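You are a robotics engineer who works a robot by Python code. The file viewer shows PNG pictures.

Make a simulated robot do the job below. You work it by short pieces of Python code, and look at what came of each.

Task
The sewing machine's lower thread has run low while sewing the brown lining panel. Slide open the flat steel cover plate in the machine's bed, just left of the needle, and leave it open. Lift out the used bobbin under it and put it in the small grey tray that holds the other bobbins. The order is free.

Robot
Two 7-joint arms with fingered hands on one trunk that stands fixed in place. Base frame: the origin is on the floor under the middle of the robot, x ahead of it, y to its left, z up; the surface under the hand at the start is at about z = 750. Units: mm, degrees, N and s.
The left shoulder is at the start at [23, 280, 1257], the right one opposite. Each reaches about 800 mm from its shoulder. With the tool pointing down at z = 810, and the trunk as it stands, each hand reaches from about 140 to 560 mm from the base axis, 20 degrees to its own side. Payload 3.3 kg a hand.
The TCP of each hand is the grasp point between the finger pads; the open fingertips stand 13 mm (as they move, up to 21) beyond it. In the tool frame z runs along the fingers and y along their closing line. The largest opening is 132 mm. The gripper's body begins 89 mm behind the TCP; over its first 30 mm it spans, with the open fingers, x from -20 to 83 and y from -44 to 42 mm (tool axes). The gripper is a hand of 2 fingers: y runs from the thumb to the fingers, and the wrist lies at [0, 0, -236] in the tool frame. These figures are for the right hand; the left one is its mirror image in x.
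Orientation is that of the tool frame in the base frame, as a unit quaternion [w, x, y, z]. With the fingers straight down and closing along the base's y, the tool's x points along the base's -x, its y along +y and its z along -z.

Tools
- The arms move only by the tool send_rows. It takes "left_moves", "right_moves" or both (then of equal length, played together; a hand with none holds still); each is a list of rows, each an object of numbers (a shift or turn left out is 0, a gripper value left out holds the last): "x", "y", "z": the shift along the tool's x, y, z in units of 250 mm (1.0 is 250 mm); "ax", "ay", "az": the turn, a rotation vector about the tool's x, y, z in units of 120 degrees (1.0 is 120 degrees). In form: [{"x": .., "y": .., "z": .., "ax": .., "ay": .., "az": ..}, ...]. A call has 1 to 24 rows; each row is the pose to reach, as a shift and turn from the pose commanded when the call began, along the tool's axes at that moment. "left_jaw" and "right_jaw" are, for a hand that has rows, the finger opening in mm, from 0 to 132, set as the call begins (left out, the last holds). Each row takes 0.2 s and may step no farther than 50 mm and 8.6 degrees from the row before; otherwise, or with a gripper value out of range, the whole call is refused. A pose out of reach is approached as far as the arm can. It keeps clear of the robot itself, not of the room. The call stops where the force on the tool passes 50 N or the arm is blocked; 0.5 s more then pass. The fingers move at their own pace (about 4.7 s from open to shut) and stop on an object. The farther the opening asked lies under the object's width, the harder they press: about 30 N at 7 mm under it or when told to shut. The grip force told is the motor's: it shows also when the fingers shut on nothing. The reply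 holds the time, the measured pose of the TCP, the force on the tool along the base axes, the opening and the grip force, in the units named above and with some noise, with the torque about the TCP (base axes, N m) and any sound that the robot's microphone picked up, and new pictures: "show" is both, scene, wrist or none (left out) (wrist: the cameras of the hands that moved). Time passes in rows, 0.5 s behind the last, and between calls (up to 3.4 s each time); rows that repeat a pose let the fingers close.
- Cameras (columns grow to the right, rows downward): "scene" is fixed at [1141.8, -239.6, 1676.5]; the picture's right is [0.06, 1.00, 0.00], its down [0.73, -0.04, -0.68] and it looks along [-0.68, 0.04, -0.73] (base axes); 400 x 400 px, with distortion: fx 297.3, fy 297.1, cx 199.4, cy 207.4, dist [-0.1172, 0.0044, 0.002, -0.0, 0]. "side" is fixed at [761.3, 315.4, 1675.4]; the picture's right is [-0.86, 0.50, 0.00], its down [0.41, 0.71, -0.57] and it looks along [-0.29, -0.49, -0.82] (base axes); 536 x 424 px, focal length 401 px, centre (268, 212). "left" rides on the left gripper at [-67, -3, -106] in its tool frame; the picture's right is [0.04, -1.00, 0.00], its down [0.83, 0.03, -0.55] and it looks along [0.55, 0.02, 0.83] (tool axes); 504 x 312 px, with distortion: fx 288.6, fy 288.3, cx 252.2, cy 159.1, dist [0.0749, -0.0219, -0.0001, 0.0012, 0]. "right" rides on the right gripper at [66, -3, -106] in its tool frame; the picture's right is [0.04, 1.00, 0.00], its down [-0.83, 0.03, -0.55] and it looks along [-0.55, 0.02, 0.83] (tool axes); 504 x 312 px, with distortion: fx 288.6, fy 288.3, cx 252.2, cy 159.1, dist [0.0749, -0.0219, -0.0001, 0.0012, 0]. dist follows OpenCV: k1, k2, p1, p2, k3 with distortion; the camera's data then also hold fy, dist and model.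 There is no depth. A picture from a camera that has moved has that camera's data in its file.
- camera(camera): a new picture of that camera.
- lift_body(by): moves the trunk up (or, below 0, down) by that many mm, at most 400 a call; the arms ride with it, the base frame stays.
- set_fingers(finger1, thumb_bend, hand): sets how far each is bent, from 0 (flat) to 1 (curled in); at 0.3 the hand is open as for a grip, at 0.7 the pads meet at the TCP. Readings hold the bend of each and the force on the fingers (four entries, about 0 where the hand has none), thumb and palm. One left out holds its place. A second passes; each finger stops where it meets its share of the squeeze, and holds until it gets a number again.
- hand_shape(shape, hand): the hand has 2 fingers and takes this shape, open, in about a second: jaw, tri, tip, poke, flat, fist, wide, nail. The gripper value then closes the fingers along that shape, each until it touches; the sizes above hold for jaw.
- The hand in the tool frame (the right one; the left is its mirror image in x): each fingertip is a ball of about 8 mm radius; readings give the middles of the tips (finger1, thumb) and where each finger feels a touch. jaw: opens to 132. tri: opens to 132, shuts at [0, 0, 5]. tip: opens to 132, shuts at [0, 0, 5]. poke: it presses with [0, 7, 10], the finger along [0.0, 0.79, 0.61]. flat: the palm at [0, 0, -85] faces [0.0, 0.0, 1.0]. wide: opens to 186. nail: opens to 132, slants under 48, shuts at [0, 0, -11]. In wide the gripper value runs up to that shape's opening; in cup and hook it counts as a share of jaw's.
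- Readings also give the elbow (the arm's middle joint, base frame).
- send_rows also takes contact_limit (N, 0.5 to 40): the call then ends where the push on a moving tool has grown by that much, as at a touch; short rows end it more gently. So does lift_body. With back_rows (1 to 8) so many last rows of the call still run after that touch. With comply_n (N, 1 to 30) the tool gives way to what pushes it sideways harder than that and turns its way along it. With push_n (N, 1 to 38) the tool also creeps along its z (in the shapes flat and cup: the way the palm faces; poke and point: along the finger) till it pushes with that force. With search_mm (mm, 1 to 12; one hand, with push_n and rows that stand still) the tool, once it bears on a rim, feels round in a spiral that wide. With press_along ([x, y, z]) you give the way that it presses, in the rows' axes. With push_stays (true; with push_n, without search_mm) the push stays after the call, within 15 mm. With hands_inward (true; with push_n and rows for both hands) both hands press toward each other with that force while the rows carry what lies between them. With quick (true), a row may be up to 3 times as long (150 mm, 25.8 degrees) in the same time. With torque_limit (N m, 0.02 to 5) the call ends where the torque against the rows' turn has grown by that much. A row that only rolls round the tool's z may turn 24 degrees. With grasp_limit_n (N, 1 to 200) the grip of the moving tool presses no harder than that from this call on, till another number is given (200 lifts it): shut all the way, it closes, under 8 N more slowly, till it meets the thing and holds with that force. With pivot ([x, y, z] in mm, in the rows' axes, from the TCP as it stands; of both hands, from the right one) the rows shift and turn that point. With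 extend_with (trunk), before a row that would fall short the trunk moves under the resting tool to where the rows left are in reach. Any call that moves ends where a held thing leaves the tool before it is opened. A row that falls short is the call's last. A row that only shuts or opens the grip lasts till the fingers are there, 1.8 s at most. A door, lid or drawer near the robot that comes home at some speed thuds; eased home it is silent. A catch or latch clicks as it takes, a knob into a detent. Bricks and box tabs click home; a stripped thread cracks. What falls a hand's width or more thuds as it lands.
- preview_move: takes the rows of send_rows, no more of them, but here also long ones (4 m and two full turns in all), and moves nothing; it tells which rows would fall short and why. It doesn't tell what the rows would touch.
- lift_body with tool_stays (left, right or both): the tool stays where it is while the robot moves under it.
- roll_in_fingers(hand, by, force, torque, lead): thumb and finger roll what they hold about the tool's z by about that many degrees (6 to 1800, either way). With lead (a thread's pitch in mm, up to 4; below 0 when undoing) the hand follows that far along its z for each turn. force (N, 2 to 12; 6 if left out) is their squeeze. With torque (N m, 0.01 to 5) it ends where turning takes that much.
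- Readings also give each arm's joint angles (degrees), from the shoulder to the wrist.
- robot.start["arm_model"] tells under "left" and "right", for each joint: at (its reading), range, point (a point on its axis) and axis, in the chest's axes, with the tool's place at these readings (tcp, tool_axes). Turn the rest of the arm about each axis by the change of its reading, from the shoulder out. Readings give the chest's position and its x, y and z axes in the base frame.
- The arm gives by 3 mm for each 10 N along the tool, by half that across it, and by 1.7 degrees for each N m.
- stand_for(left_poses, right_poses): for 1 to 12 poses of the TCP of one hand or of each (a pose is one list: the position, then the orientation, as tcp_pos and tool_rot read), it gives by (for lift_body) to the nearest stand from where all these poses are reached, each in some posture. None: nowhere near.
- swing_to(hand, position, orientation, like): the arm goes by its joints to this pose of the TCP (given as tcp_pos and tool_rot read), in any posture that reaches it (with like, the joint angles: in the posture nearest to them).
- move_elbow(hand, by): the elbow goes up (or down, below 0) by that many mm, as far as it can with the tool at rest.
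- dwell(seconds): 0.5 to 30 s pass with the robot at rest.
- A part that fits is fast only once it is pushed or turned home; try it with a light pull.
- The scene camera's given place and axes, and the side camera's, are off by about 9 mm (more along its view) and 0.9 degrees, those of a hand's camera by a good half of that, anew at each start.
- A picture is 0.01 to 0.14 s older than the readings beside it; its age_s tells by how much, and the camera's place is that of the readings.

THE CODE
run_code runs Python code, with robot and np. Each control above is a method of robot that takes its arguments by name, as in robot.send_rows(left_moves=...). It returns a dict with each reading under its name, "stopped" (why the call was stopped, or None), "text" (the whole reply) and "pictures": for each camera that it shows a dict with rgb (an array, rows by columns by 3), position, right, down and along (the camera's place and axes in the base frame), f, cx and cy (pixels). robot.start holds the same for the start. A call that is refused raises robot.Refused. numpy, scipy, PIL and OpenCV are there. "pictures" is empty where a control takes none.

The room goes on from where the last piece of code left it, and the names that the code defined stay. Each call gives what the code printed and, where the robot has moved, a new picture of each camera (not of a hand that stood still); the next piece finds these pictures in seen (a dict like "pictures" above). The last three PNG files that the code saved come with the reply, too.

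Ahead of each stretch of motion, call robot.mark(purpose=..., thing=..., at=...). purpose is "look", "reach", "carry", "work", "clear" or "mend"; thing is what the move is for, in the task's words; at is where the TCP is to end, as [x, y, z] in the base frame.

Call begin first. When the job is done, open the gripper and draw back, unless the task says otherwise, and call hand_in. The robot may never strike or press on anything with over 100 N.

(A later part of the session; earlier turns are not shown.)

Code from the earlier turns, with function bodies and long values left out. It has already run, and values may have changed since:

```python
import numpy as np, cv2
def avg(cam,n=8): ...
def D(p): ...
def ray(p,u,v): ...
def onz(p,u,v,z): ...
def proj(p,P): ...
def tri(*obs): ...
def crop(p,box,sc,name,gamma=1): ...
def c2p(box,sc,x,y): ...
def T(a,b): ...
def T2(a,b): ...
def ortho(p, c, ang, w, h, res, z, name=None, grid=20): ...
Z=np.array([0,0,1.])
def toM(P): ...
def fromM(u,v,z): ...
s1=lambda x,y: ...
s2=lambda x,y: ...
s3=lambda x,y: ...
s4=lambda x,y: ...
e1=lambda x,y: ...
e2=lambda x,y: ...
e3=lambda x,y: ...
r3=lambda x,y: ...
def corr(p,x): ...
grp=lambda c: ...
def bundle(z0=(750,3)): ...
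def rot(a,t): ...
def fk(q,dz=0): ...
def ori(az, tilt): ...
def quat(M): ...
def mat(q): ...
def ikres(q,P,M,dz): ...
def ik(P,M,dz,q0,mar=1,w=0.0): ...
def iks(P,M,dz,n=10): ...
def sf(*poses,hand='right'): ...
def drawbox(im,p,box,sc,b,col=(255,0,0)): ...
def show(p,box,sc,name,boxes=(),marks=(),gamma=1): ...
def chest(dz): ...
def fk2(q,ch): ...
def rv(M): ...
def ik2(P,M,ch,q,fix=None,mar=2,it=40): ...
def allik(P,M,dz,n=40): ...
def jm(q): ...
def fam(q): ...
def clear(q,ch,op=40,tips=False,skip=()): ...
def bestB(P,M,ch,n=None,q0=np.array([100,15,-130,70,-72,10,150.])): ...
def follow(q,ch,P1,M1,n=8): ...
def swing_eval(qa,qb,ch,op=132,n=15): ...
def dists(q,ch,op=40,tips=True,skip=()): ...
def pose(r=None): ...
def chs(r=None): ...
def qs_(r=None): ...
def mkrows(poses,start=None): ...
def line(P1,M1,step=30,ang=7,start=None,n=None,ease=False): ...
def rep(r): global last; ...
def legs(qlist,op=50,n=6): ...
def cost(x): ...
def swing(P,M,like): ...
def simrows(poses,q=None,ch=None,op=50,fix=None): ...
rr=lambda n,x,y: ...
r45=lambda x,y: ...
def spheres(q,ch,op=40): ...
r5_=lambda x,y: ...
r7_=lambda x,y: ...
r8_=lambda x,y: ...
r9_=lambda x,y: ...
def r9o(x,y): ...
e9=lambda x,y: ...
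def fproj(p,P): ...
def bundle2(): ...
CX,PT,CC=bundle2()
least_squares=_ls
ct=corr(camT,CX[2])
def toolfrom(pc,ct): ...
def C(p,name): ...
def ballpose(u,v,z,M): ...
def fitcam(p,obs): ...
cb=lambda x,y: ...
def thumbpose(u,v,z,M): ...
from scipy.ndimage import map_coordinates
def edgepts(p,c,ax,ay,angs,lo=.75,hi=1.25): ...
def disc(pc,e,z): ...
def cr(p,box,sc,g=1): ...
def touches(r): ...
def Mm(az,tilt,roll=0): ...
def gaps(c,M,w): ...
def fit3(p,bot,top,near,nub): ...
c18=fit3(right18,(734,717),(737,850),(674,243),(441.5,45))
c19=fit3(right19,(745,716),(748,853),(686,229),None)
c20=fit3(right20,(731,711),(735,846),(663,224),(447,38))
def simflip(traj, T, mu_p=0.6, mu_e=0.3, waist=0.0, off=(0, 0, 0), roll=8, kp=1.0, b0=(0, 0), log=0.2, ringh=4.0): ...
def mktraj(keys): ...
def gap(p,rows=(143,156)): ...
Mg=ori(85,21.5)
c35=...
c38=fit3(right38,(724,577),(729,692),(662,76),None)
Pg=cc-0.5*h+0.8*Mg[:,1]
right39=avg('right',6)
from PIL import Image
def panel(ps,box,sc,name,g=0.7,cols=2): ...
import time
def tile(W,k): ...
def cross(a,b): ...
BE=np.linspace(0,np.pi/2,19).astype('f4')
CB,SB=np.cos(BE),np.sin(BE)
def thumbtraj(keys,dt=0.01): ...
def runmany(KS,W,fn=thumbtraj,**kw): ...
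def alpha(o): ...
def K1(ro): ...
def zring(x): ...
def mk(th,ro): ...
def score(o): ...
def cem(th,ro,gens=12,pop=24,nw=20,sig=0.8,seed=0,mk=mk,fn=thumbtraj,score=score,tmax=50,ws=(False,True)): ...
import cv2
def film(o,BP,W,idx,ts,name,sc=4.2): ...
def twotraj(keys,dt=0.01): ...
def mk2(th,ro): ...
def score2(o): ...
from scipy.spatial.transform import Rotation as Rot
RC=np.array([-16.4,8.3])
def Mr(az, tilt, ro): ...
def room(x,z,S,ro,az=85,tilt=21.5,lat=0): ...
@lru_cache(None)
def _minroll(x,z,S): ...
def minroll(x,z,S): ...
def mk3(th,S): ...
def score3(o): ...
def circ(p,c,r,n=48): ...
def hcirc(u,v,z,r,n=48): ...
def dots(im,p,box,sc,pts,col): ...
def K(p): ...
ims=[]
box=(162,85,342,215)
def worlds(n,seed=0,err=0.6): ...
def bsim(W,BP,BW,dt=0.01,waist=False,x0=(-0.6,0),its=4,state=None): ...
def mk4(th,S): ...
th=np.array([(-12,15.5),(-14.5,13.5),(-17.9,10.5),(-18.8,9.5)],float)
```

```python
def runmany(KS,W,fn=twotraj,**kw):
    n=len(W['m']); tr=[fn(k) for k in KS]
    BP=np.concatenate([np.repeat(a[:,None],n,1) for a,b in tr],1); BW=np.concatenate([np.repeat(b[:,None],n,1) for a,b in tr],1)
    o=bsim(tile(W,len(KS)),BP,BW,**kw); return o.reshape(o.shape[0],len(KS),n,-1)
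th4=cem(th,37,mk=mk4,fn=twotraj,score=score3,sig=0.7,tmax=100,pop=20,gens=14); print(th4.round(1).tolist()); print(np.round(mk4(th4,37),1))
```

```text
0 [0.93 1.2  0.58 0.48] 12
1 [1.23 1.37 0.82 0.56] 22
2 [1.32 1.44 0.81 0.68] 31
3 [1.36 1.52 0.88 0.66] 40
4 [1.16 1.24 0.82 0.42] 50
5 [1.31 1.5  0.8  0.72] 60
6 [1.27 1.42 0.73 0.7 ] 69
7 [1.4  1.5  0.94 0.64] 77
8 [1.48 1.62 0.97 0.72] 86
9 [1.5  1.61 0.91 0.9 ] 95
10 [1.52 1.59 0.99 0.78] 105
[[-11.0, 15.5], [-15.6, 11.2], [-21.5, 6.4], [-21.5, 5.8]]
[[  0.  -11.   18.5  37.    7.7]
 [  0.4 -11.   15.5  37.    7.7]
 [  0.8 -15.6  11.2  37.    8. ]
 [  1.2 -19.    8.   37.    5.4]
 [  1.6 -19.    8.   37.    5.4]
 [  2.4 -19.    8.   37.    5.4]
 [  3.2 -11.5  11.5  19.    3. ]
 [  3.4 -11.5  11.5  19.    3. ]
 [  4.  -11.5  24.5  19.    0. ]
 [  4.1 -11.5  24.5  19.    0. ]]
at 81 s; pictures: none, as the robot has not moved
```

```python
LM=[PT[k] for k in('nub2','pl_ob2','pl_ib2','pk_top','pk_bot','pk_near')]+[fromM(-36.8,34,752.4)]
LM.append(np.ravel(onz(c38,162+28/5,85+(918-650)/5-0,754))) if False else None
def gray(p): return np.sqrt(p['rgb'].astype('f4').mean(-1))
def patch(p,P,hw,res=0.25):
    a=np.arange(-hw,hw+1e-6,res); X,Y=np.meshgrid(a,a); Q=P+X.reshape(-1,1)*[1,0,0]+Y.reshape(-1,1)*[0,1,0]; uv=proj(p,Q)
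    return map_coordinates(gray(p),[uv[:,1],uv[:,0]],order=1,mode='nearest').reshape(X.shape).astype('f4')
def movecam(p,x):
    R_=Rot.from_rotvec(x[3:]).as_matrix(); q=dict(p); q['position']=np.array(p['position'])+x[:3]
    for k in('right','down','along'): q[k]=R_@np.array(p[k])
    return q
def autofit(p,ref=None,verbose=True,use=None):
    ref=ref or c38; c0=C(p,'r'); pc=c0
    for it in range(3):
        ob=[]
        for j,P in enumerate(LM):
            if use is not None and j not in use: continue
            uv=proj(pc,P[None])[0]
            if not(8<uv[0]<496 and 8<uv[1]<304): continue
            hw=5 if j==0 else 3; sr=3.5 if it==0 else 1.5
            m=cv2.matchTemplate(patch(pc,P,hw+sr),patch(ref,P,hw),cv2.TM_CCOEFF_NORMED); iy,ix=np.unravel_index(m.argmax(),m.shape)
            if m.max()<0.85 or min(ix,iy)==0 or max(ix,iy)==len(m)-1: continue
            sub=lambda a,b,c:0.5*(a-c)/(a-2*b+c)
            d=np.array([ix+sub(*m[iy,ix-1:ix+2]),iy+sub(*m[iy-1:iy+2,ix]),sr/0.25])*0.25-sr
            ob.append((j,P,proj(pc,(P+d)[None])[0],m.max()))
        Pw=np.array([o_[1] for o_ in ob]); uvs=np.array([o_[2] for o_ in ob])
        fr=lambda x:np.r_[(proj(movecam(c0,x),Pw)-uvs).ravel()/0.25,x[:3]/2.5,x[3:]/np.radians(0.3)]
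        s_=least_squares(fr,np.zeros(6),x_scale=[1,1,1,.01,.01,.01],loss='soft_l1'); pc=movecam(c0,s_.x)
    P,M=toolfrom(pc,ct)
    if verbose: print('fit',[(o_[0],round(float(o_[3]),2)) for o_ in ob],'res',np.abs(s_.fun[:-6]*0.25).max().round(2),'TCP',np.round(toM(P),1),'z',M[:,2].round(3),'y',M[:,1].round(3))
    return pc,P,M
EX=ori(85,21.5)[:,1]; EH=np.array([np.cos(np.radians(85)),np.sin(np.radians(85)),0]); R0=fromM(RC[0],RC[1],738.5)
def toR(P): d=np.asarray(P)-R0; return np.array([d@EX,d@EH,d[2]])
def fromR(x,y,z): return R0+EX*x+EH*y+Z*z
def hole(pc):
    P=fromR(0,0,8.5); im=patch(pc,P,5.5); w_=np.clip((np.percentile(im,75)*0.7+im.min()*0.3)-im,0,None); w_=np.minimum(w_,w_.max()*0.4); a=np.arange(-5.5,5.51,0.25)
    return toR(P+[(w_.sum(0)*a).sum()/w_.sum(),(w_.sum(1)*a).sum()/w_.sum(),0])
right43=avg('right',6)
for nm in('right29','right38','right39','right40','right30','right43'):
    pc_,P,M=autofit(globals()[nm]); print(nm,'TCP ring frame',toR(P).round(1),'hole',hole(pc_).round(1))
c43,P43,M43=pc_,P,M
def tpose(x,z,ro,S=37,y=0):
    M=Mr(85,21.5,ro); return fromR(x,y,z)-M@np.array([0,-S/2-0.4,5.]),M
for a_ in[(-11.3,19,7.7),(-15.6,11.2,8),(-19,8,5.4)]:
    P,M=tpose(*a_); print(np.round(toM(P),1))
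print(simrows([tpose(*a_) for a_ in[(-11.3,19,7.7),(-15.6,11.2,8),(-19,8,5.4)]],op=21))
```

```text
fit [(0, 0.95), (2, 0.97), (3, 1.0), (4, 0.99), (5, 0.99), (6, 0.98)] res 0.71 TCP [-14.4  10.2 769. ] z [-0.036 -0.362 -0.932] y [ 0.996 -0.09  -0.004]
right29 TCP ring frame [-0.1  2.8 30.5] hole [ 0.1 -1.3  8.5]
fit [(0, 1.0), (1, 1.0), (2, 1.0), (3, 1.0), (4, 1.0), (5, 1.0), (6, 1.0)] res 0.01 TCP [-11.4  11.7 772.5] z [-0.026 -0.365 -0.931] y [ 0.997 -0.083  0.005]
right38 TCP ring frame [ 0.6  6.  34. ] hole [-1.7 -0.2  8.5]
fit [(0, 0.91), (3, 0.98), (4, 0.99), (5, 0.98)] res 0.2 TCP [-17.5   7.9 751.8] z [-0.034 -0.362 -0.931] y [ 0.996 -0.091 -0.001]
right39 TCP ring frame [-0.4 -1.1 13.3] hole [-0.8 -0.2  8.5]
fit [(0, 0.95), (3, 0.99), (4, 0.99), (5, 0.97)] res 0.06 TCP [-16.6   7.  751.6] z [-0.035 -0.366 -0.93 ] y [ 0.996 -0.094 -0.   ]
right40 TCP ring frame [ 0.9 -1.  13.1] hole [ 1.1 -0.   8.5]
fit [(0, 0.94), (3, 0.99), (4, 0.98), (5, 0.98)] res 0.22 TCP [-16.3   7.4 751.6] z [-0.03  -0.365 -0.93 ] y [ 0.996 -0.095  0.005]
right30 TCP ring frame [ 0.7 -0.5 13.1] hole [-0.1 -1.1  8.5]
fit [(0, 0.97), (1, 1.0), (2, 0.98), (3, 0.98), (5, 0.92), (6, 0.99)] res 0.38 TCP [ -4.    8.1 772.1] z [-0.039 -0.363 -0.931] y [ 0.996 -0.092 -0.006]
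right43 TCP ring frame [ 8.1  9.3 33.6] hole [-1.4 -1.6  8.5]
[-10.6   4.3 764.6]
[-13.4   7.6 756.9]
[-15.4  10.  752.9]
[((-4, 'tip', 'table'), np.float64(0.1), array([ 106.,   19., -130.,   89.,  -73.,   -0.,  164.])), ((-9, 'tip', 'table'), np.float64(0.2), array([ 105.,   19., -130.,   91.,  -73.,   -2.,  166.])), ((-9, 'tip', 'table'), np.float64(0.0), array([ 105.,   18., -130.,   88.,  -73.,    1.,  163.]))]
at 81 s; pictures: none, as the robot has not moved
```

```python
W=worlds(40,11)
for x0 in[(-1.3,0),(-0.9,-0.8),(0,0),(1.2,0)]:
    KS=[mk4(th4+np.array([[dx,0],[dx/2,0],[0,0],[0,0]]),37) for dx in(1,0,-1,-2)]
    print(x0,[score3(runmany(KS,W,waist=w_,x0=x0))[1].mean(1).round(2) for w_ in(False,True)])
P1,M1=tpose(-11.8,20.5,7.7,y=-0.6)
Pn,Mn=pose(); st=((P43+Pn+np.array([1,-1,0.6]))/2,Mn)
rows=mkrows(line(P1,M1,n=5,start=st),start=st)
print(robot.preview_move(right_moves=rows)['text'])
robot.mark(purpose='mend',thing='used bobbin',at=[float(x) for x in P1.round()])
r=robot.send_rows(right_moves=rows,right_jaw=20.6); rep(r)
right44=avg('right',6); c44,P44,M44=autofit(right44)
print('thumb',toR(P44+M44@[0,-18.9,5]).round(1),'finger',toR(P44+M44@[0,18.1,5]).round(1),'hole',hole(c44).round(1), r['right_fingertips'])
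crop(right44,(142,50,362,230),5,'a.png',0.7)
```

```text
(-1.3, 0) [array([0.72, 0.78, 0.78, 0.52]), array([0.8 , 0.92, 0.85, 0.72])]
(-0.9, -0.8) [array([0.85, 0.88, 0.82, 0.65]), array([0.82, 0.88, 0.82, 0.62])]
(0, 0) [array([0.9 , 0.88, 0.72, 0.52]), array([0.9 , 0.8 , 0.68, 0.5 ])]
(1.2, 0) [array([0.9 , 0.72, 0.48, 0.18]), array([0.88, 0.68, 0.45, 0.12])]
every row is in reach
right fingertips at the last pose, as now bent (base frame): [[452.0, -337.0, 762.0], [434.0, -336.0, 761.0]]
t 82.3 stopped None tcp [ 442.4 -333.8  764.8] M [-11.6   6.2 764.8] az 81.8 tilt 22.6 yz 7.7
  F [0.8, -0.2, -0.3] T [-0.02, -0.02, -0.01] w 20.3 gf 0.0 ff [0.0, 0.0, 0.1, 0.0, 0.0, 0.0] tips [[-0.2, 18.4, 5.4], [-0.4, -18.6, 4.7]]
  q [ 107.1   19.8 -128.9   91.9  -74.4   -0.9  166.2] chest [16.8, -0.4, 1107.3] [0.9981, 0.0001, -0.062] clear (3, 'wrist', 'h3') fkerr [-4.   0.3  5. ]
fit [(1, 1.0), (2, 0.94), (3, 0.99), (4, 1.0), (5, 0.96), (6, 0.98)] res 1.93 TCP [-11.1   5.3 766. ] z [ 0.089 -0.37  -0.925] y [ 0.987 -0.09   0.131]
thumb [-12.4   0.4  20.4] finger [24.3  0.3 25.2] hole [-1.1 -0.6  8.5] [[-0.2, 18.4, 5.4], [-0.4, -18.6, 4.7]]
at 82 s; pictures: scene, right, side, a.png
```

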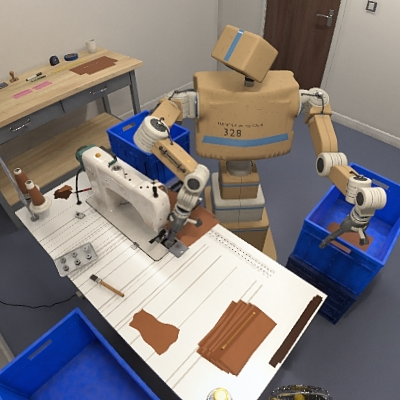

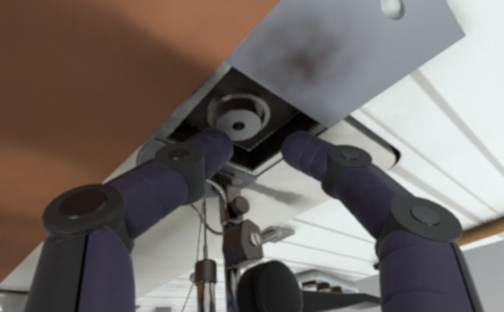

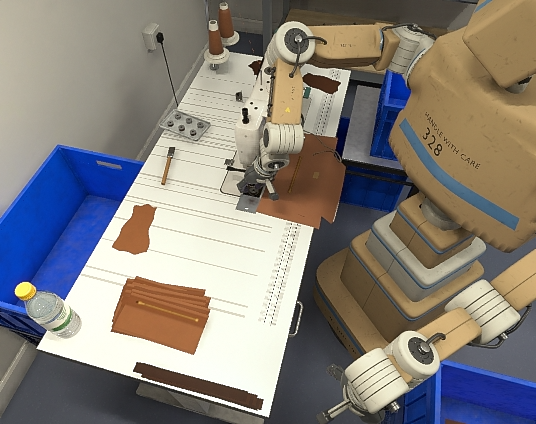

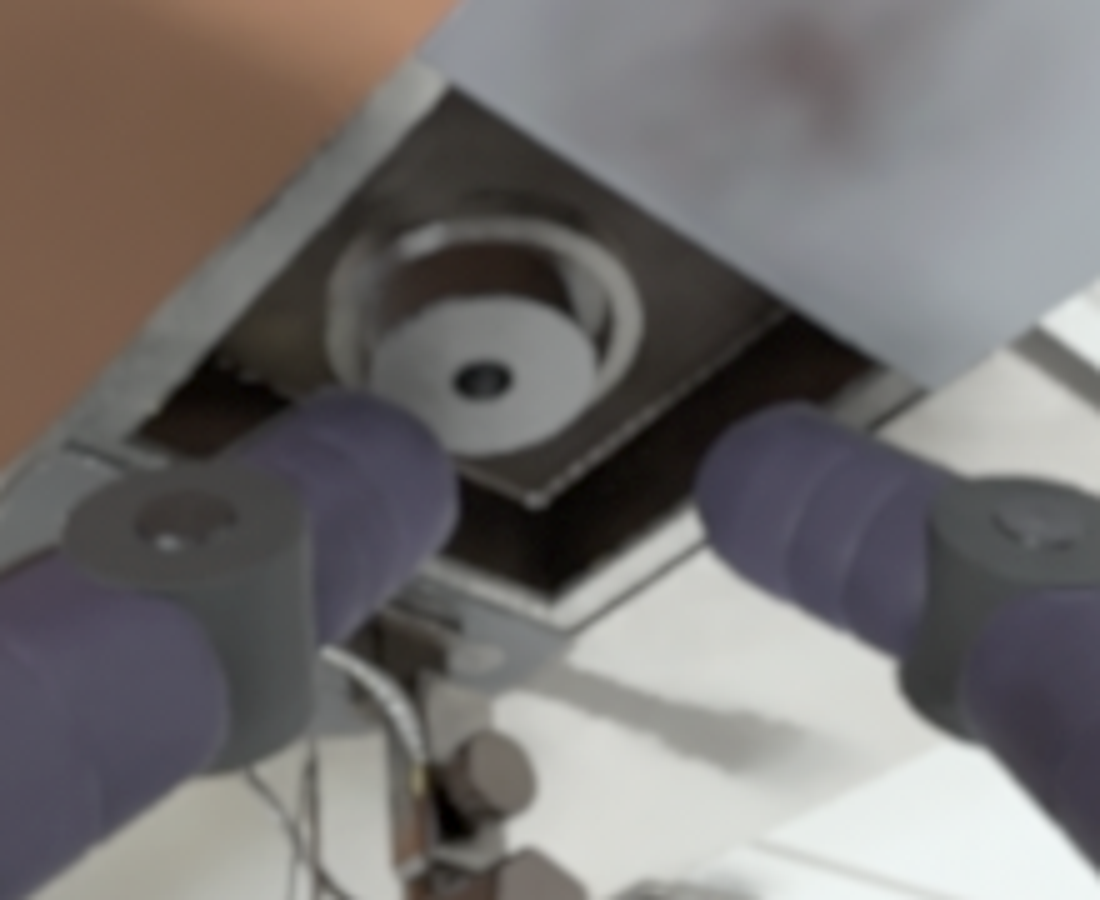

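```python
for use in([1,2,3,4,5],[1,3,4,5,6],[1,3,4,5]):
    c44,P44,M44=autofit(right44,use=use)
    print('thumb',toR(P44+M44@[0,-18.7,5]).round(1),'finger',toR(P44+M44@[0,18.3,5]).round(1),'hole',hole(c44).round(1))
def tpose(x,z,ro,S=37,y=0,tilt=21.5):
    M=Mr(85,tilt,ro); return fromR(x,y,z)-M@np.array([0,-S/2-0.3,5.]),M
print(ik2(Pg,Mg,chs(),qs_()))
def clr(P,M):
    q_=ik2(P,M,chs(),qs_())[0]; return clear(q_,chs(),21,False,('table',)),q_.round()
print('old pinch',clr(Pg,Mg))
for tl in(21.5,22.5,23.5):
  for a_ in[(-12.4,20.4,7.7),(-15.6,11.2,8),(-19,8,5.4),(-20.5,11.5,3)]: print(tl,a_,clr(*tpose(*a_,tilt=tl)))
```

```text
fit [(1, 1.0), (2, 0.94), (3, 1.0), (4, 0.99), (5, 0.96)] res 1.9 TCP [-11.1   5.2 765.9] z [ 0.09  -0.37  -0.925] y [ 0.987 -0.09   0.132]
thumb [-12.1   0.3  20.3] finger [24.5  0.2 25.2] hole [-1.  -0.6  8.5]
fit [(1, 1.0), (3, 0.99), (4, 1.0), (5, 0.96), (6, 0.99)] res 0.16 TCP [-11.1   5.3 766. ] z [ 0.09  -0.37  -0.925] y [ 0.987 -0.09   0.131]
thumb [-12.2   0.4  20.4] finger [24.5  0.3 25.3] hole [-1.1 -0.6  8.5]
fit [(1, 1.0), (3, 0.99), (4, 1.0), (5, 0.96)] res 0.09 TCP [-11.1   5.3 765.9] z [ 0.091 -0.371 -0.924] y [ 0.987 -0.09   0.132]
thumb [-12.2   0.4  20.3] finger [24.5  0.2 25.2] hole [-1.1 -0.6  8.5]
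(array([ 103.30995103,   16.25612178, -130.87648565,   79.55383884,  -74.08922698,    7.71643253,  155.79393891]), np.float64(0.16061510735128529))
old pinch ((0, 'body', 'h1'), array([ 103.,   16., -131.,   80.,  -74.,    8.,  156.]))
21.5 (-12.4, 20.4, 7.7) ((2, 'wrist', 'h3'), array([ 106.,   19., -129.,   90.,  -74.,   -1.,  165.]))
21.5 (-15.6, 11.2, 8) ((4, 'wrist', 'h3'), array([ 105.,   19., -130.,   90.,  -73.,   -2.,  166.]))
21.5 (-19, 8, 5.4) ((5, 'wrist', 'h3'), array([ 105.,   18., -130.,   88.,  -73.,    1.,  163.]))
21.5 (-20.5, 11.5, 3) ((4, 'wrist', 'h3'), array([ 105.,   18., -130.,   85.,  -74.,    4.,  160.]))
22.5 (-12.4, 20.4, 7.7) ((5, 'wrist', 'h3'), array([ 106.,   18., -130.,   89.,  -74.,   -0.,  165.]))
22.5 (-15.6, 11.2, 8) ((7, 'wrist', 'h3'), array([ 105.,   18., -130.,   90.,  -74.,   -2.,  166.]))
22.5 (-19, 8, 5.4) ((5, 'finger', 'table'), array([ 104.,   17., -130.,   87.,  -74.,    1.,  163.]))
22.5 (-20.5, 11.5, 3) ((6, 'body', 'h1'), array([ 104.,   17., -130.,   84.,  -75.,    4.,  161.]))
23.5 (-12.4, 20.4, 7.7) ((7, 'body', 'h2'), array([ 106.,   17., -130.,   88.,  -75.,   -0.,  165.]))
23.5 (-15.6, 11.2, 8) ((7, 'finger', 'table'), array([ 105.,   17., -130.,   89.,  -74.,   -2.,  167.]))
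23.5 (-19, 8, 5.4) ((5, 'finger', 'table'), array([ 104.,   16., -130.,   86.,  -75.,    1.,  164.]))
23.5 (-20.5, 11.5, 3) ((8, 'body', 'h1'), array([ 104.,   16., -130.,   84.,  -75.,    4.,  161.]))
at 82 s; pictures: none, as the robot has not moved
```

```python
st=(P44,M44)
path=[(-11.3,18,7.7),(-11,15.5,7.7),(-12.3,14.1,7.7),(-14,12.6,7.7),(-15.6,11.2,7.7),(-17,10,7),(-18.2,9,6.2),(-19,8.4,5.4)]
ps=[tpose(*a_,y=-0.4) for a_ in path]
robot.mark(purpose='work',thing='used bobbin',at=[float(x) for x in ps[-1][0].round()])
r=robot.send_rows(right_moves=mkrows(ps,start=st)); rep(r); touches(r); cmd=ps[-1]
right45=avg('right',6); c45,P45,M45=autofit(right45,use=[0,1,3,4,5])
tp=np.array(r['right_fingertips']); print('thumb',toR(P45+M45@tp[1]).round(1),'finger',toR(P45+M45@tp[0]).round(1))
crop(right45,(162,70,342,220),6,'a.png',0.7)
```

```text
t 84.2 stopped None tcp [ 436.6 -335.   754. ] M [-16.5   9.5 754. ] az 83.0 tilt 22.5 yz 5.9
  F [0.8, -1.3, 0.9] T [0.01, 0.02, 0.04] w 20.2 gf 0.0 ff [0.0, 0.0, 0.1, 0.1, 1.7, 0.1] tips [[-0.2, 18.4, 5.4], [-0.1, -18.6, 4.2]]
  q [ 105.2   19.2 -129.3   90.2  -74.2   -0.4  164.5] chest [16.9, -0.3, 1107.3] [0.9981, 0.0, -0.0621] clear (4, 'wrist', 'h3') fkerr [-4.   0.2  3.3]
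  touch [None, [4.3, -27.4, 0.4]] balls [array([ -6. ,  -6.3, 751. ]), array([-29.5,  22.2, 748.3])]
  touch M [None, array([-31.1,  32.6, 749.2])]
fit [(0, 0.89), (3, 0.99), (4, 0.99), (5, 0.97)] res 0.25 TCP [-15.6   8.2 754.2] z [ 0.063 -0.374 -0.925] y [ 0.992 -0.082  0.101]
thumb [-17.5  -1.2  10. ] finger [19.4 -1.5 12.6]
at 84 s; pictures: scene, right, side, a.png
```

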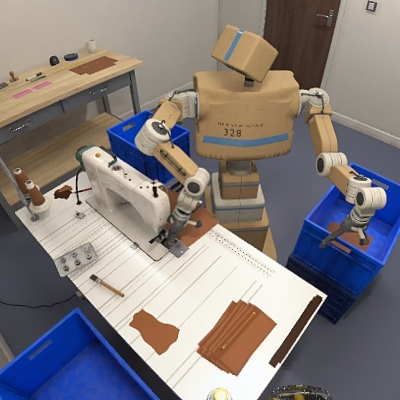

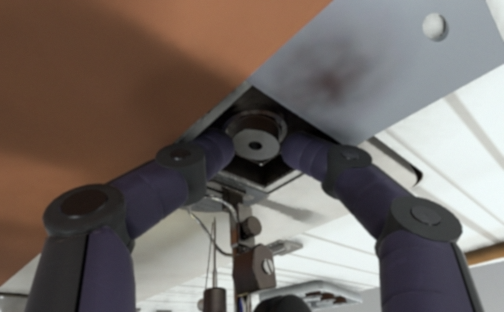

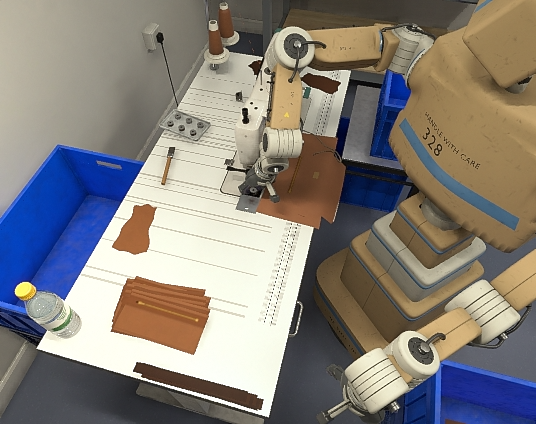

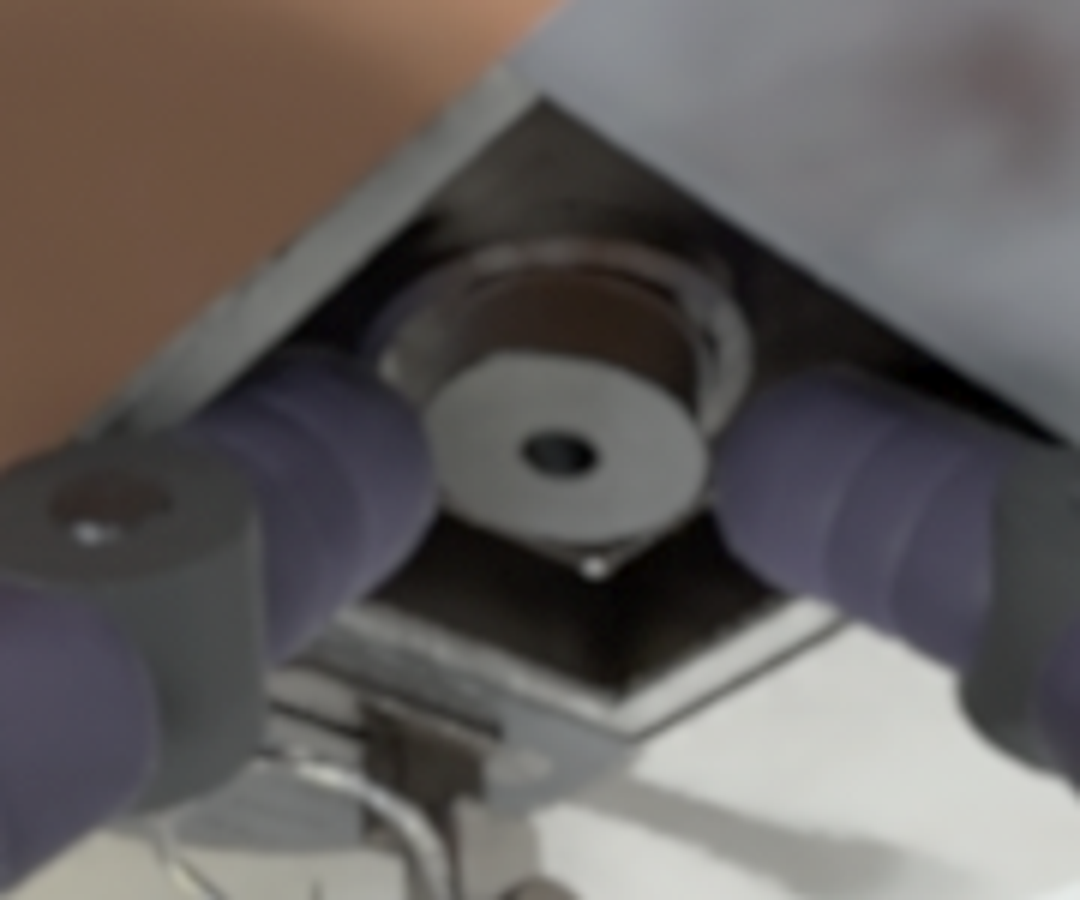

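```python
def bobpose(x):
    a=np.array([np.sin(x[3]),np.sin(x[4]),0]); a[2]=np.sqrt(max(1-a@a,1e-6)); return np.array(x[:3]),a
def ring3(c,a,r,an):
    e1=np.cross([0,1,0],a); e1/=np.linalg.norm(e1); e2=np.cross(a,e1)
    return np.array([fromR(*(c+r*(e1*np.cos(t)+e2*np.sin(t)))) for t in an])
def fitbob(pc,x,an_deg,Rb=10.5,hole_=True,prior=None):
    G=pc['rgb'].astype(float).mean(-1); an=np.radians(an_deg); ah=np.linspace(0,2*np.pi,16,endpoint=False); x=np.array(x,float)
    for it in range(4):
        c,a=bobpose(x); E=[]
        for (A_,r0,dr,sg) in((an,Rb,1.6,-1),(ah,2.9,1.3,1)):
            rs=np.linspace(r0-dr,r0+dr,41); UV=np.array([proj(pc,ring3(c,a,r_,A_)) for r_ in rs]); I=map_coordinates(G,[UV[...,1],UV[...,0]],order=3)
            d=np.clip(sg*np.gradient(I,axis=0),0,None)**3+1e-9; E.append((UV*d[...,None]).sum(0)/d.sum(0)[:,None])
        def res(y):
            c,a=bobpose(y); o_=toR(pc['position']); out=[]
            for e,r0 in zip(E,(Rb,y[5])):
                for uv in e:
                    d=toR(np.ravel(onz(pc,uv[0],uv[1],740)))-o_; P=o_+d*((c-o_)@a)/(d@a); out.append(np.linalg.norm(P-c)-r0)
            if prior is not None: out.append((y[1]-prior)*0.5)
            return out
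        s_=least_squares(res,np.r_[x[:5],2.9],loss='soft_l1',f_scale=0.1); x=s_.x
    c,a=bobpose(x); print('top centre',c.round(2),'axis',a.round(3),'tilt',np.degrees(np.arccos(a[2])).round(1),'hole r',x[5].round(2),'rms',np.std(s_.fun).round(2))
    return c,a
AN=np.r_[np.arange(40,141,10),np.arange(235,306,10)]
fitbob(c44,[-1,-0.6,8.5,0,0],np.r_[np.arange(20,161,10),np.arange(260,330,10)])
fitbob(c38,[-1.7,-0.2,8.5,0,0],AN)
c39=autofit(right39,use=[0,1,3,4,5])[0]; fitbob(c39,[-1,-0.2,8.5,0,0],AN)
cb45,ab45=fitbob(c45,[0,-0.5,11,-0.25,0],np.r_[AN,310,320,330,340])
def ov(pc,c,a,name,box=(182,85,322,195),sc=8,H=8.4):
    im=np.array(cr(pc,box,sc,0.6)).astype('uint8').copy(); an=np.linspace(0,2*np.pi,48)
    dots(im,pc,box,sc,ring3(c,a,10.5,an),(255,0,0)); dots(im,pc,box,sc,ring3(c-a*H,a,10.5,an),(0,120,255))
    dots(im,pc,box,sc,ring3(np.array([-0.4,0,3.5]),np.array([0,0,1.]),14.2,an),(0,255,0)); dots(im,pc,box,sc,ring3(np.array([-0.4,0,3.5]),np.array([0,0,1.]),12.2,an),(0,255,0))
    Image.fromarray(im).save(name)
ov(c45,cb45,ab45,'a.png'); crop(right45,(182,85,322,195),8,'b.png',0.55)
```

```text
top centre [-0.96  0.64  9.64] axis [-0.001  0.008  1.   ] tilt 0.5 hole r 2.76 rms 0.07
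top centre [-1.62  0.91  9.6 ] axis [0.003 0.009 1.   ] tilt 0.5 hole r 2.74 rms 0.16
fit [(0, 0.91), (3, 0.98), (4, 0.99), (5, 0.98)] res 0.2 TCP [-17.5   7.9 751.8] z [-0.034 -0.362 -0.931] y [ 0.996 -0.091 -0.001]
top centre [-0.71 -0.13  8.63] axis [0.017 0.025 1.   ] tilt 1.8 hole r 2.76 rms 0.12
top centre [-0.46  2.26 12.42] axis [-0.207  0.001  0.978] tilt 11.9 hole r 2.74 rms 0.2
at 84 s; pictures: a.png, b.png
```

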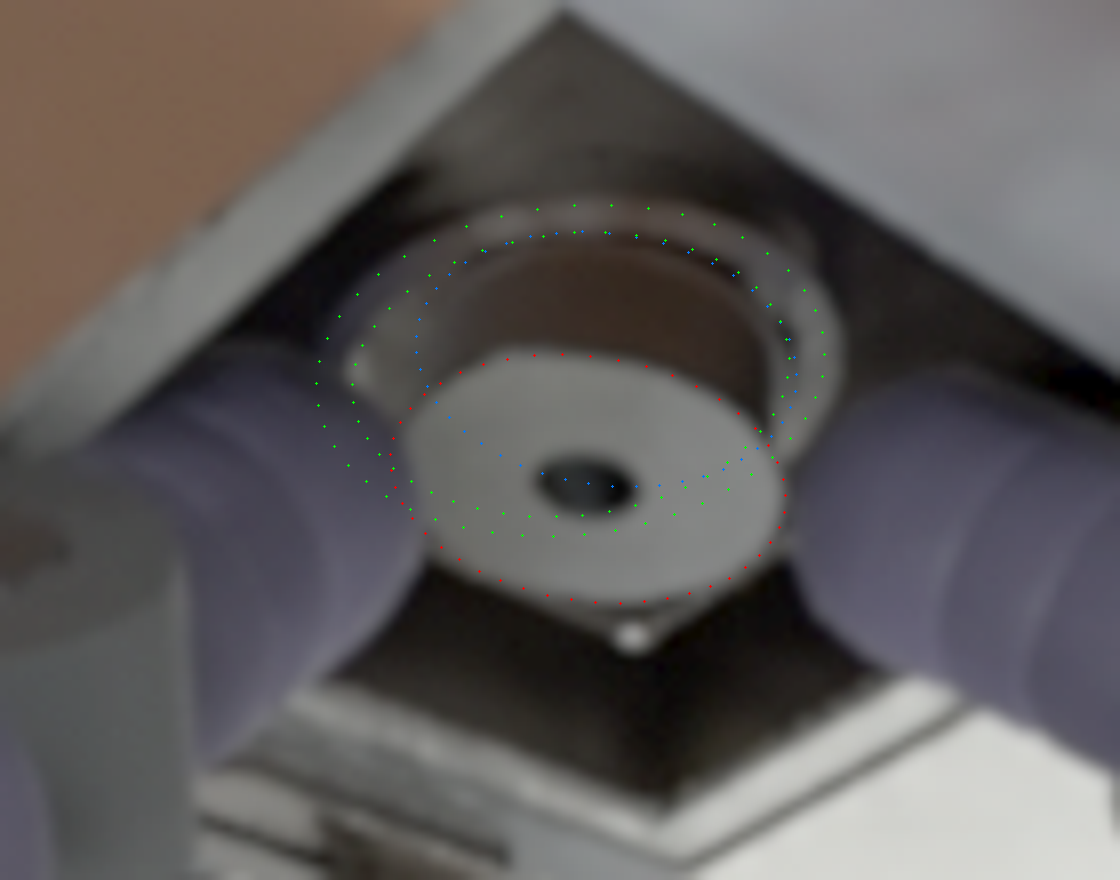

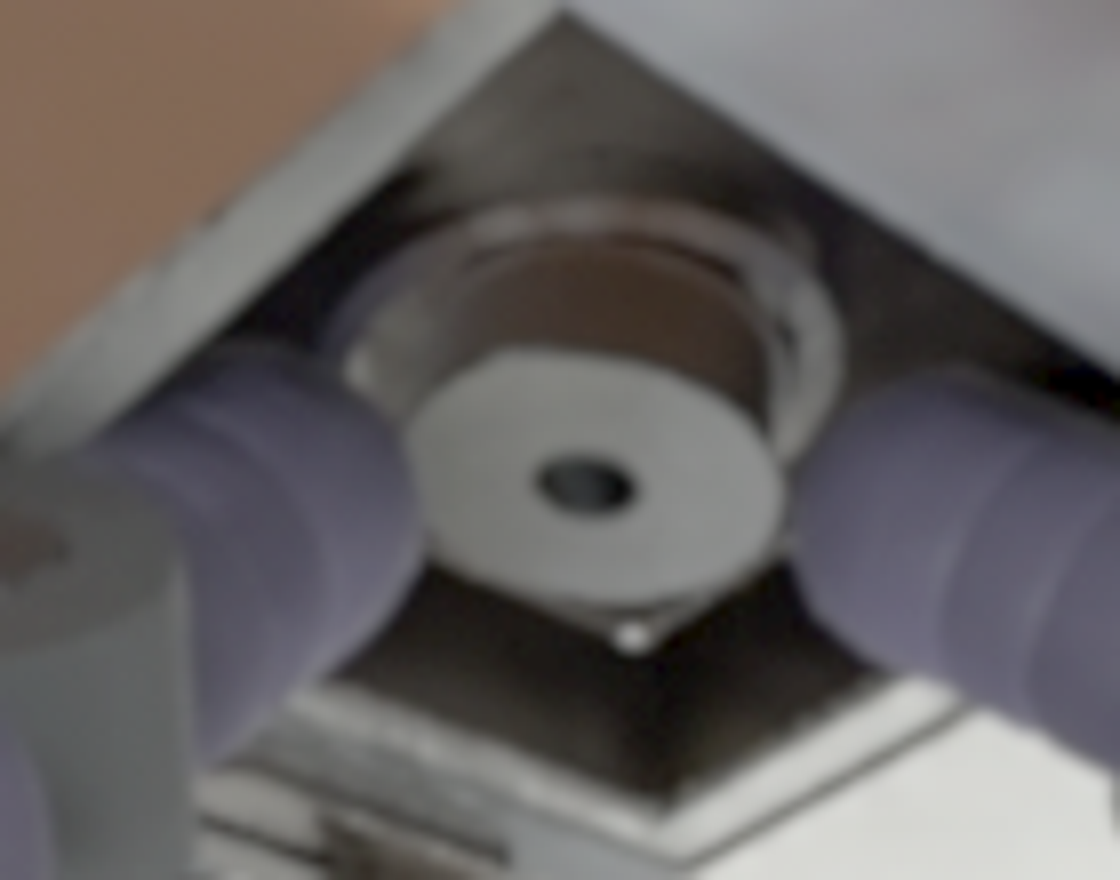

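```python
def wide(n,seed):
    W=worlds(n,seed); r=np.random.default_rng(seed+999)
    W['mup']=np.exp(r.uniform(np.log(0.2),np.log(1.5),n)); W['mue']=np.exp(r.uniform(np.log(0.1),np.log(1.0),n)); W['imp']=np.exp(r.uniform(0,np.log(300),n)); W['hr']=r.uniform(3,4.4,n); return W
Kdone=[(0,-12.2,20.3,37,7.7)]+[(0.2*(i+1),max(x,-18.2),z+0.3,37,ro) for i,(x,z,ro) in enumerate(path)]+[(2.4,-18.2,8.8,37,5.4)]
K3=[(0,-19.5,9.2,39,0),(0.5,-15,9.2,30,0),(0.7,-15,9.2,30,0),(2.2,-15,16,30,0),(2.4,-15,16,30,0)]
K5=[(0,-19.5,9.2,39,0),(0.7,-12.5,9.2,25,0),(1.5,-12.5,9.2,25,0),(1.7,-12.5,12,25,0),(2.1,-12.5,30,25,0),(2.4,-12.5,30,25,0)]
POST={}
for w_ in(False,True):
    W=wide(900,3+w_); t0=time.time(); o=runmany([Kdone,K3,K5],W,waist=w_,x0=(-0.7,-0.3)); al=alpha(o)
    m1=(al[-1,0]>7)&(al[-1,0]<18); m3=(al[-1,1]<3)&(o[-1,1,:,2]<5); m5=(o[-1,2,:,2]<8)
    m=m1&m3&m5; print(w_,time.time()-t0,m1.mean(),m3.mean(),m5.mean(),m.sum()); print(np.histogram(al[-1,0],[0,3,7,18,30,45,90])[0])
    POST[w_]=({k:v[m] for k,v in W.items()},o[:,0,m])
    for i in np.where(m)[0][:45]: print(np.round([W[k][i] for k in('mup','mue','imp','ke','k0','hr','kx','kz')],2),W['off'][i].round(1),al[[60,80,100,120,140,160,200,239],0,i].round(),o[-1,0,i,[0,8,10]].round(1))
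```

```text
False 21.596964120864868 0.03111111111111111 0.4711111111111111 0.9066666666666666 22
[321   0  28   6 136 366]
[ 0.26  0.11 42.27  5.24  0.41  4.19  2.03  0.85] [0.6 0.2 0.7] [10. 27. 21. 16. 13. 13. 12. 12.] [  1.  -17.8  11.2]
[0.21 0.34 9.11 1.73 0.78 4.14 1.32 1.79] [ 0.3 -0.7 -0.8] [ 8. 17. 40. 39. 35. 32. 20. 13.] [  0.9 -19.5   9.5]
[0.23 0.42 1.35 1.94 0.75 3.54 0.78 1.07] [ 1.  -0.6 -0.5] [ 6.  6. 26. 50. 39. 36. 35. 14.] [  1.5 -18.7   9.9]
[ 0.51  0.12  2.56 14.28  0.76  4.26  0.92  1.01] [1.2 0.3 0.1] [ 9. 32. 59. 37. 30. 27. 14. 12.] [  0.7 -18.2  10.9]
[0.31 0.25 5.42 5.45 0.69 4.24 1.11 0.84] [ 0.4 -0.4  0.7] [ 1. 12. 34. 34. 16. 14. 14. 14.] [  1.3 -18.4  11. ]
[  0.34   0.22 243.04   1.54   0.3    4.32   0.7    0.93] [ 0.8 -0.1 -1.2] [11. 12. 13. 46. 31. 13. 13. 13.] [  1.1 -18.7  10.5]
[0.28 0.25 3.09 3.48 0.65 3.8  1.42 1.18] [ 0.8  1.  -0.9] [ 8. 10. 34. 28. 13. 12. 11. 11.] [  0.9 -18.6  10. ]
[ 0.29  0.27 27.09  4.53  0.28  3.88  0.93  3.29] [ 0.6  1.1 -0.9] [ 8. 18. 20. 58. 31. 13. 13. 13.] [  1.2 -19.3   9.3]
[ 0.54  0.11 77.23  1.31  0.37  4.3   1.18  1.12] [0.6 1.2 0.8] [ 8. 33. 64. 28. 14. 13. 13. 12.] [  1.  -17.6  11.3]
[0.37 0.23 1.33 3.86 0.42 3.92 1.8  2.79] [ 1.1  1.4 -1.1] [ 2. 11. 35. 62. 36. 12. 12. 12.] [  1.6 -18.9   9.4]
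[0.3  0.26 1.13 4.6  0.49 4.21 0.93 0.99] [1.2 0.5 0.9] [ 5.  8. 18. 58. 41. 35. 32. 17.] [  2.  -17.8  11.2]
[  0.21   0.28 131.69   6.47   0.42   3.89   3.23   0.94] [ 0.6 -0.2 -0.5] [11. 15. 17. 44. 16. 11. 11. 11.] [  1.3 -17.9  10.7]
[1.21 0.51 4.21 1.03 0.28 4.12 1.46 1.21] [-0.6  1.3  0.2] [ 4. 12. 19. 27. 30. 20. 17. 17.] [  0.2 -19.5  10. ]
[ 0.35  0.17 61.82  1.46  0.31  4.08  1.5   1.01] [1.1 0.6 1.3] [ 9. 27. 42. 37. 13. 13. 13. 13.] [  1.7 -17.3  11.4]
[  0.22   0.12 133.24   4.89   0.32   3.82   3.05   1.49] [ 0.5  0.2 -0.9] [ 8. 21. 41. 16. 13. 12. 11. 11.] [  0.8 -18.2  10.2]
[0.28 0.18 6.77 2.85 0.35 3.67 0.77 1.47] [ 0.6 -0.3  0.9] [ 9. 12. 41. 34. 13. 12. 11. 11.] [  1.  -18.3  10.5]
[ 0.32  0.2  81.36  2.68  0.41  4.16  2.29  1.49] [ 0.9 -1.2  0. ] [10. 11. 35. 26. 13. 13. 13. 13.] [  1.  -17.6  10.9]
[0.21 0.47 4.44 1.83 0.6  4.33 1.71 0.95] [ 1.  -0.3  0.1] [ 9. 11. 17. 31. 49. 32. 16. 16.] [  1.7 -17.9  11.1]
[  0.34   0.19 257.38  14.7    0.3    4.27   0.74   2.04] [ 0.8 -0.7 -0.1] [ 7. 11. 37. 66. 48. 44. 14. 12.] [  0.9 -19.   10.1]
[  0.34   0.18 196.09  10.34   0.3    4.12   0.77   1.8 ] [ 0.5  0.3 -0.2] [ 9. 10. 56. 49. 34. 14. 12. 11.] [  0.7 -19.1  10. ]
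[0.9  0.12 3.01 9.62 0.82 3.89 1.11 2.76] [ 0.5 -0.9 -0.4] [10. 48. 63. 45. 42. 38. 17. 11.] [  0.7 -19.4   9.5]
[0.3  0.26 1.39 3.17 0.66 3.88 1.79 1.77] [0.6 0.5 0.8] [ 9. 12. 31. 47. 18. 13. 13. 13.] [  1.3 -18.2  10.6]
True 39.848000049591064 0.015555555555555555 0.46 0.9144444444444444 12
[271   1  14   6 251 335]
[ 0.33  0.26 14.71 13.36  0.55  4.37  1.1   1.56] [ 0.2 -1.1  0.4] [ 4. 17. 30. 45. 43. 33. 29. 16.] [  1.5 -18.9  10.5]
[ 0.26  0.2  19.49  8.    0.27  4.3   0.68  1.19] [0.8 0.2 0. ] [ 9. 17. 24. 51. 24. 16. 14. 12.] [  1.1 -18.8  10.6]
[ 0.27  0.34 20.69  1.48  0.32  3.9   0.96  2.72] [0.4 0.5 0.8] [ 1. 13. 25. 32. 54. 36. 33. 12.] [  1.4 -18.8  10.2]
[ 0.39  0.34 70.77 11.73  0.5   3.89  0.74  2.4 ] [ 0.7 -0.3 -1. ] [ 4. 16. 27. 41. 57. 57. 17. 15.] [  1.6 -19.3   9.4]
[ 0.25  0.45 90.05  6.44  0.3   4.12  0.75  1.63] [ 1.   0.4 -0.6] [ 6. 11. 21. 30. 53. 50. 16. 16.] [  2.  -19.2   9.9]
[ 0.38  0.21 16.44 14.79  0.3   4.31  0.99  1.66] [0.5 0.3 0.2] [ 4. 18. 31. 55. 36. 33. 33. 16.] [  1.9 -18.7  10.5]
[ 0.25  0.2  37.27  6.39  0.62  3.67  0.75  1.89] [ 0.5  0.1 -0.7] [11. 22. 27. 58. 33. 13. 11. 11.] [  1.2 -19.3   9.5]
[0.28 0.1  1.9  1.62 0.39 3.28 1.17 1.11] [0.5 0.5 0.5] [ 1. 11. 49. 14. 11. 11. 10. 10.] [  0.9 -18.1  10.2]
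[ 0.27  0.17 27.54  9.95  0.85  4.06  1.43  0.89] [1.3 0.6 1. ] [ 8. 21. 29. 26. 60. 34. 32. 15.] [  1.6 -17.1  11.4]
[0.23 0.12 3.89 1.03 0.31 3.92 1.76 1.41] [ 1.1  0.2 -0. ] [ 7.  9. 20. 41. 13. 13. 11. 11.] [  1.  -17.9  10.6]
[ 0.45  0.14  5.87 14.61  0.26  4.12  0.88  2.24] [ 0.5  0.5 -0.7] [ 7. 18. 57. 42. 39. 32. 11. 11.] [  1.3 -19.7   9.4]
[  0.39   0.44 123.16   4.45   0.29   3.66   0.74   1.41] [ 0.3 -0.4  0.4] [ 1. 14. 29. 37. 40. 59. 32. 11.] [  1.2 -18.8  10.1]
at 84 s; pictures: none, as the robot has not moved
```

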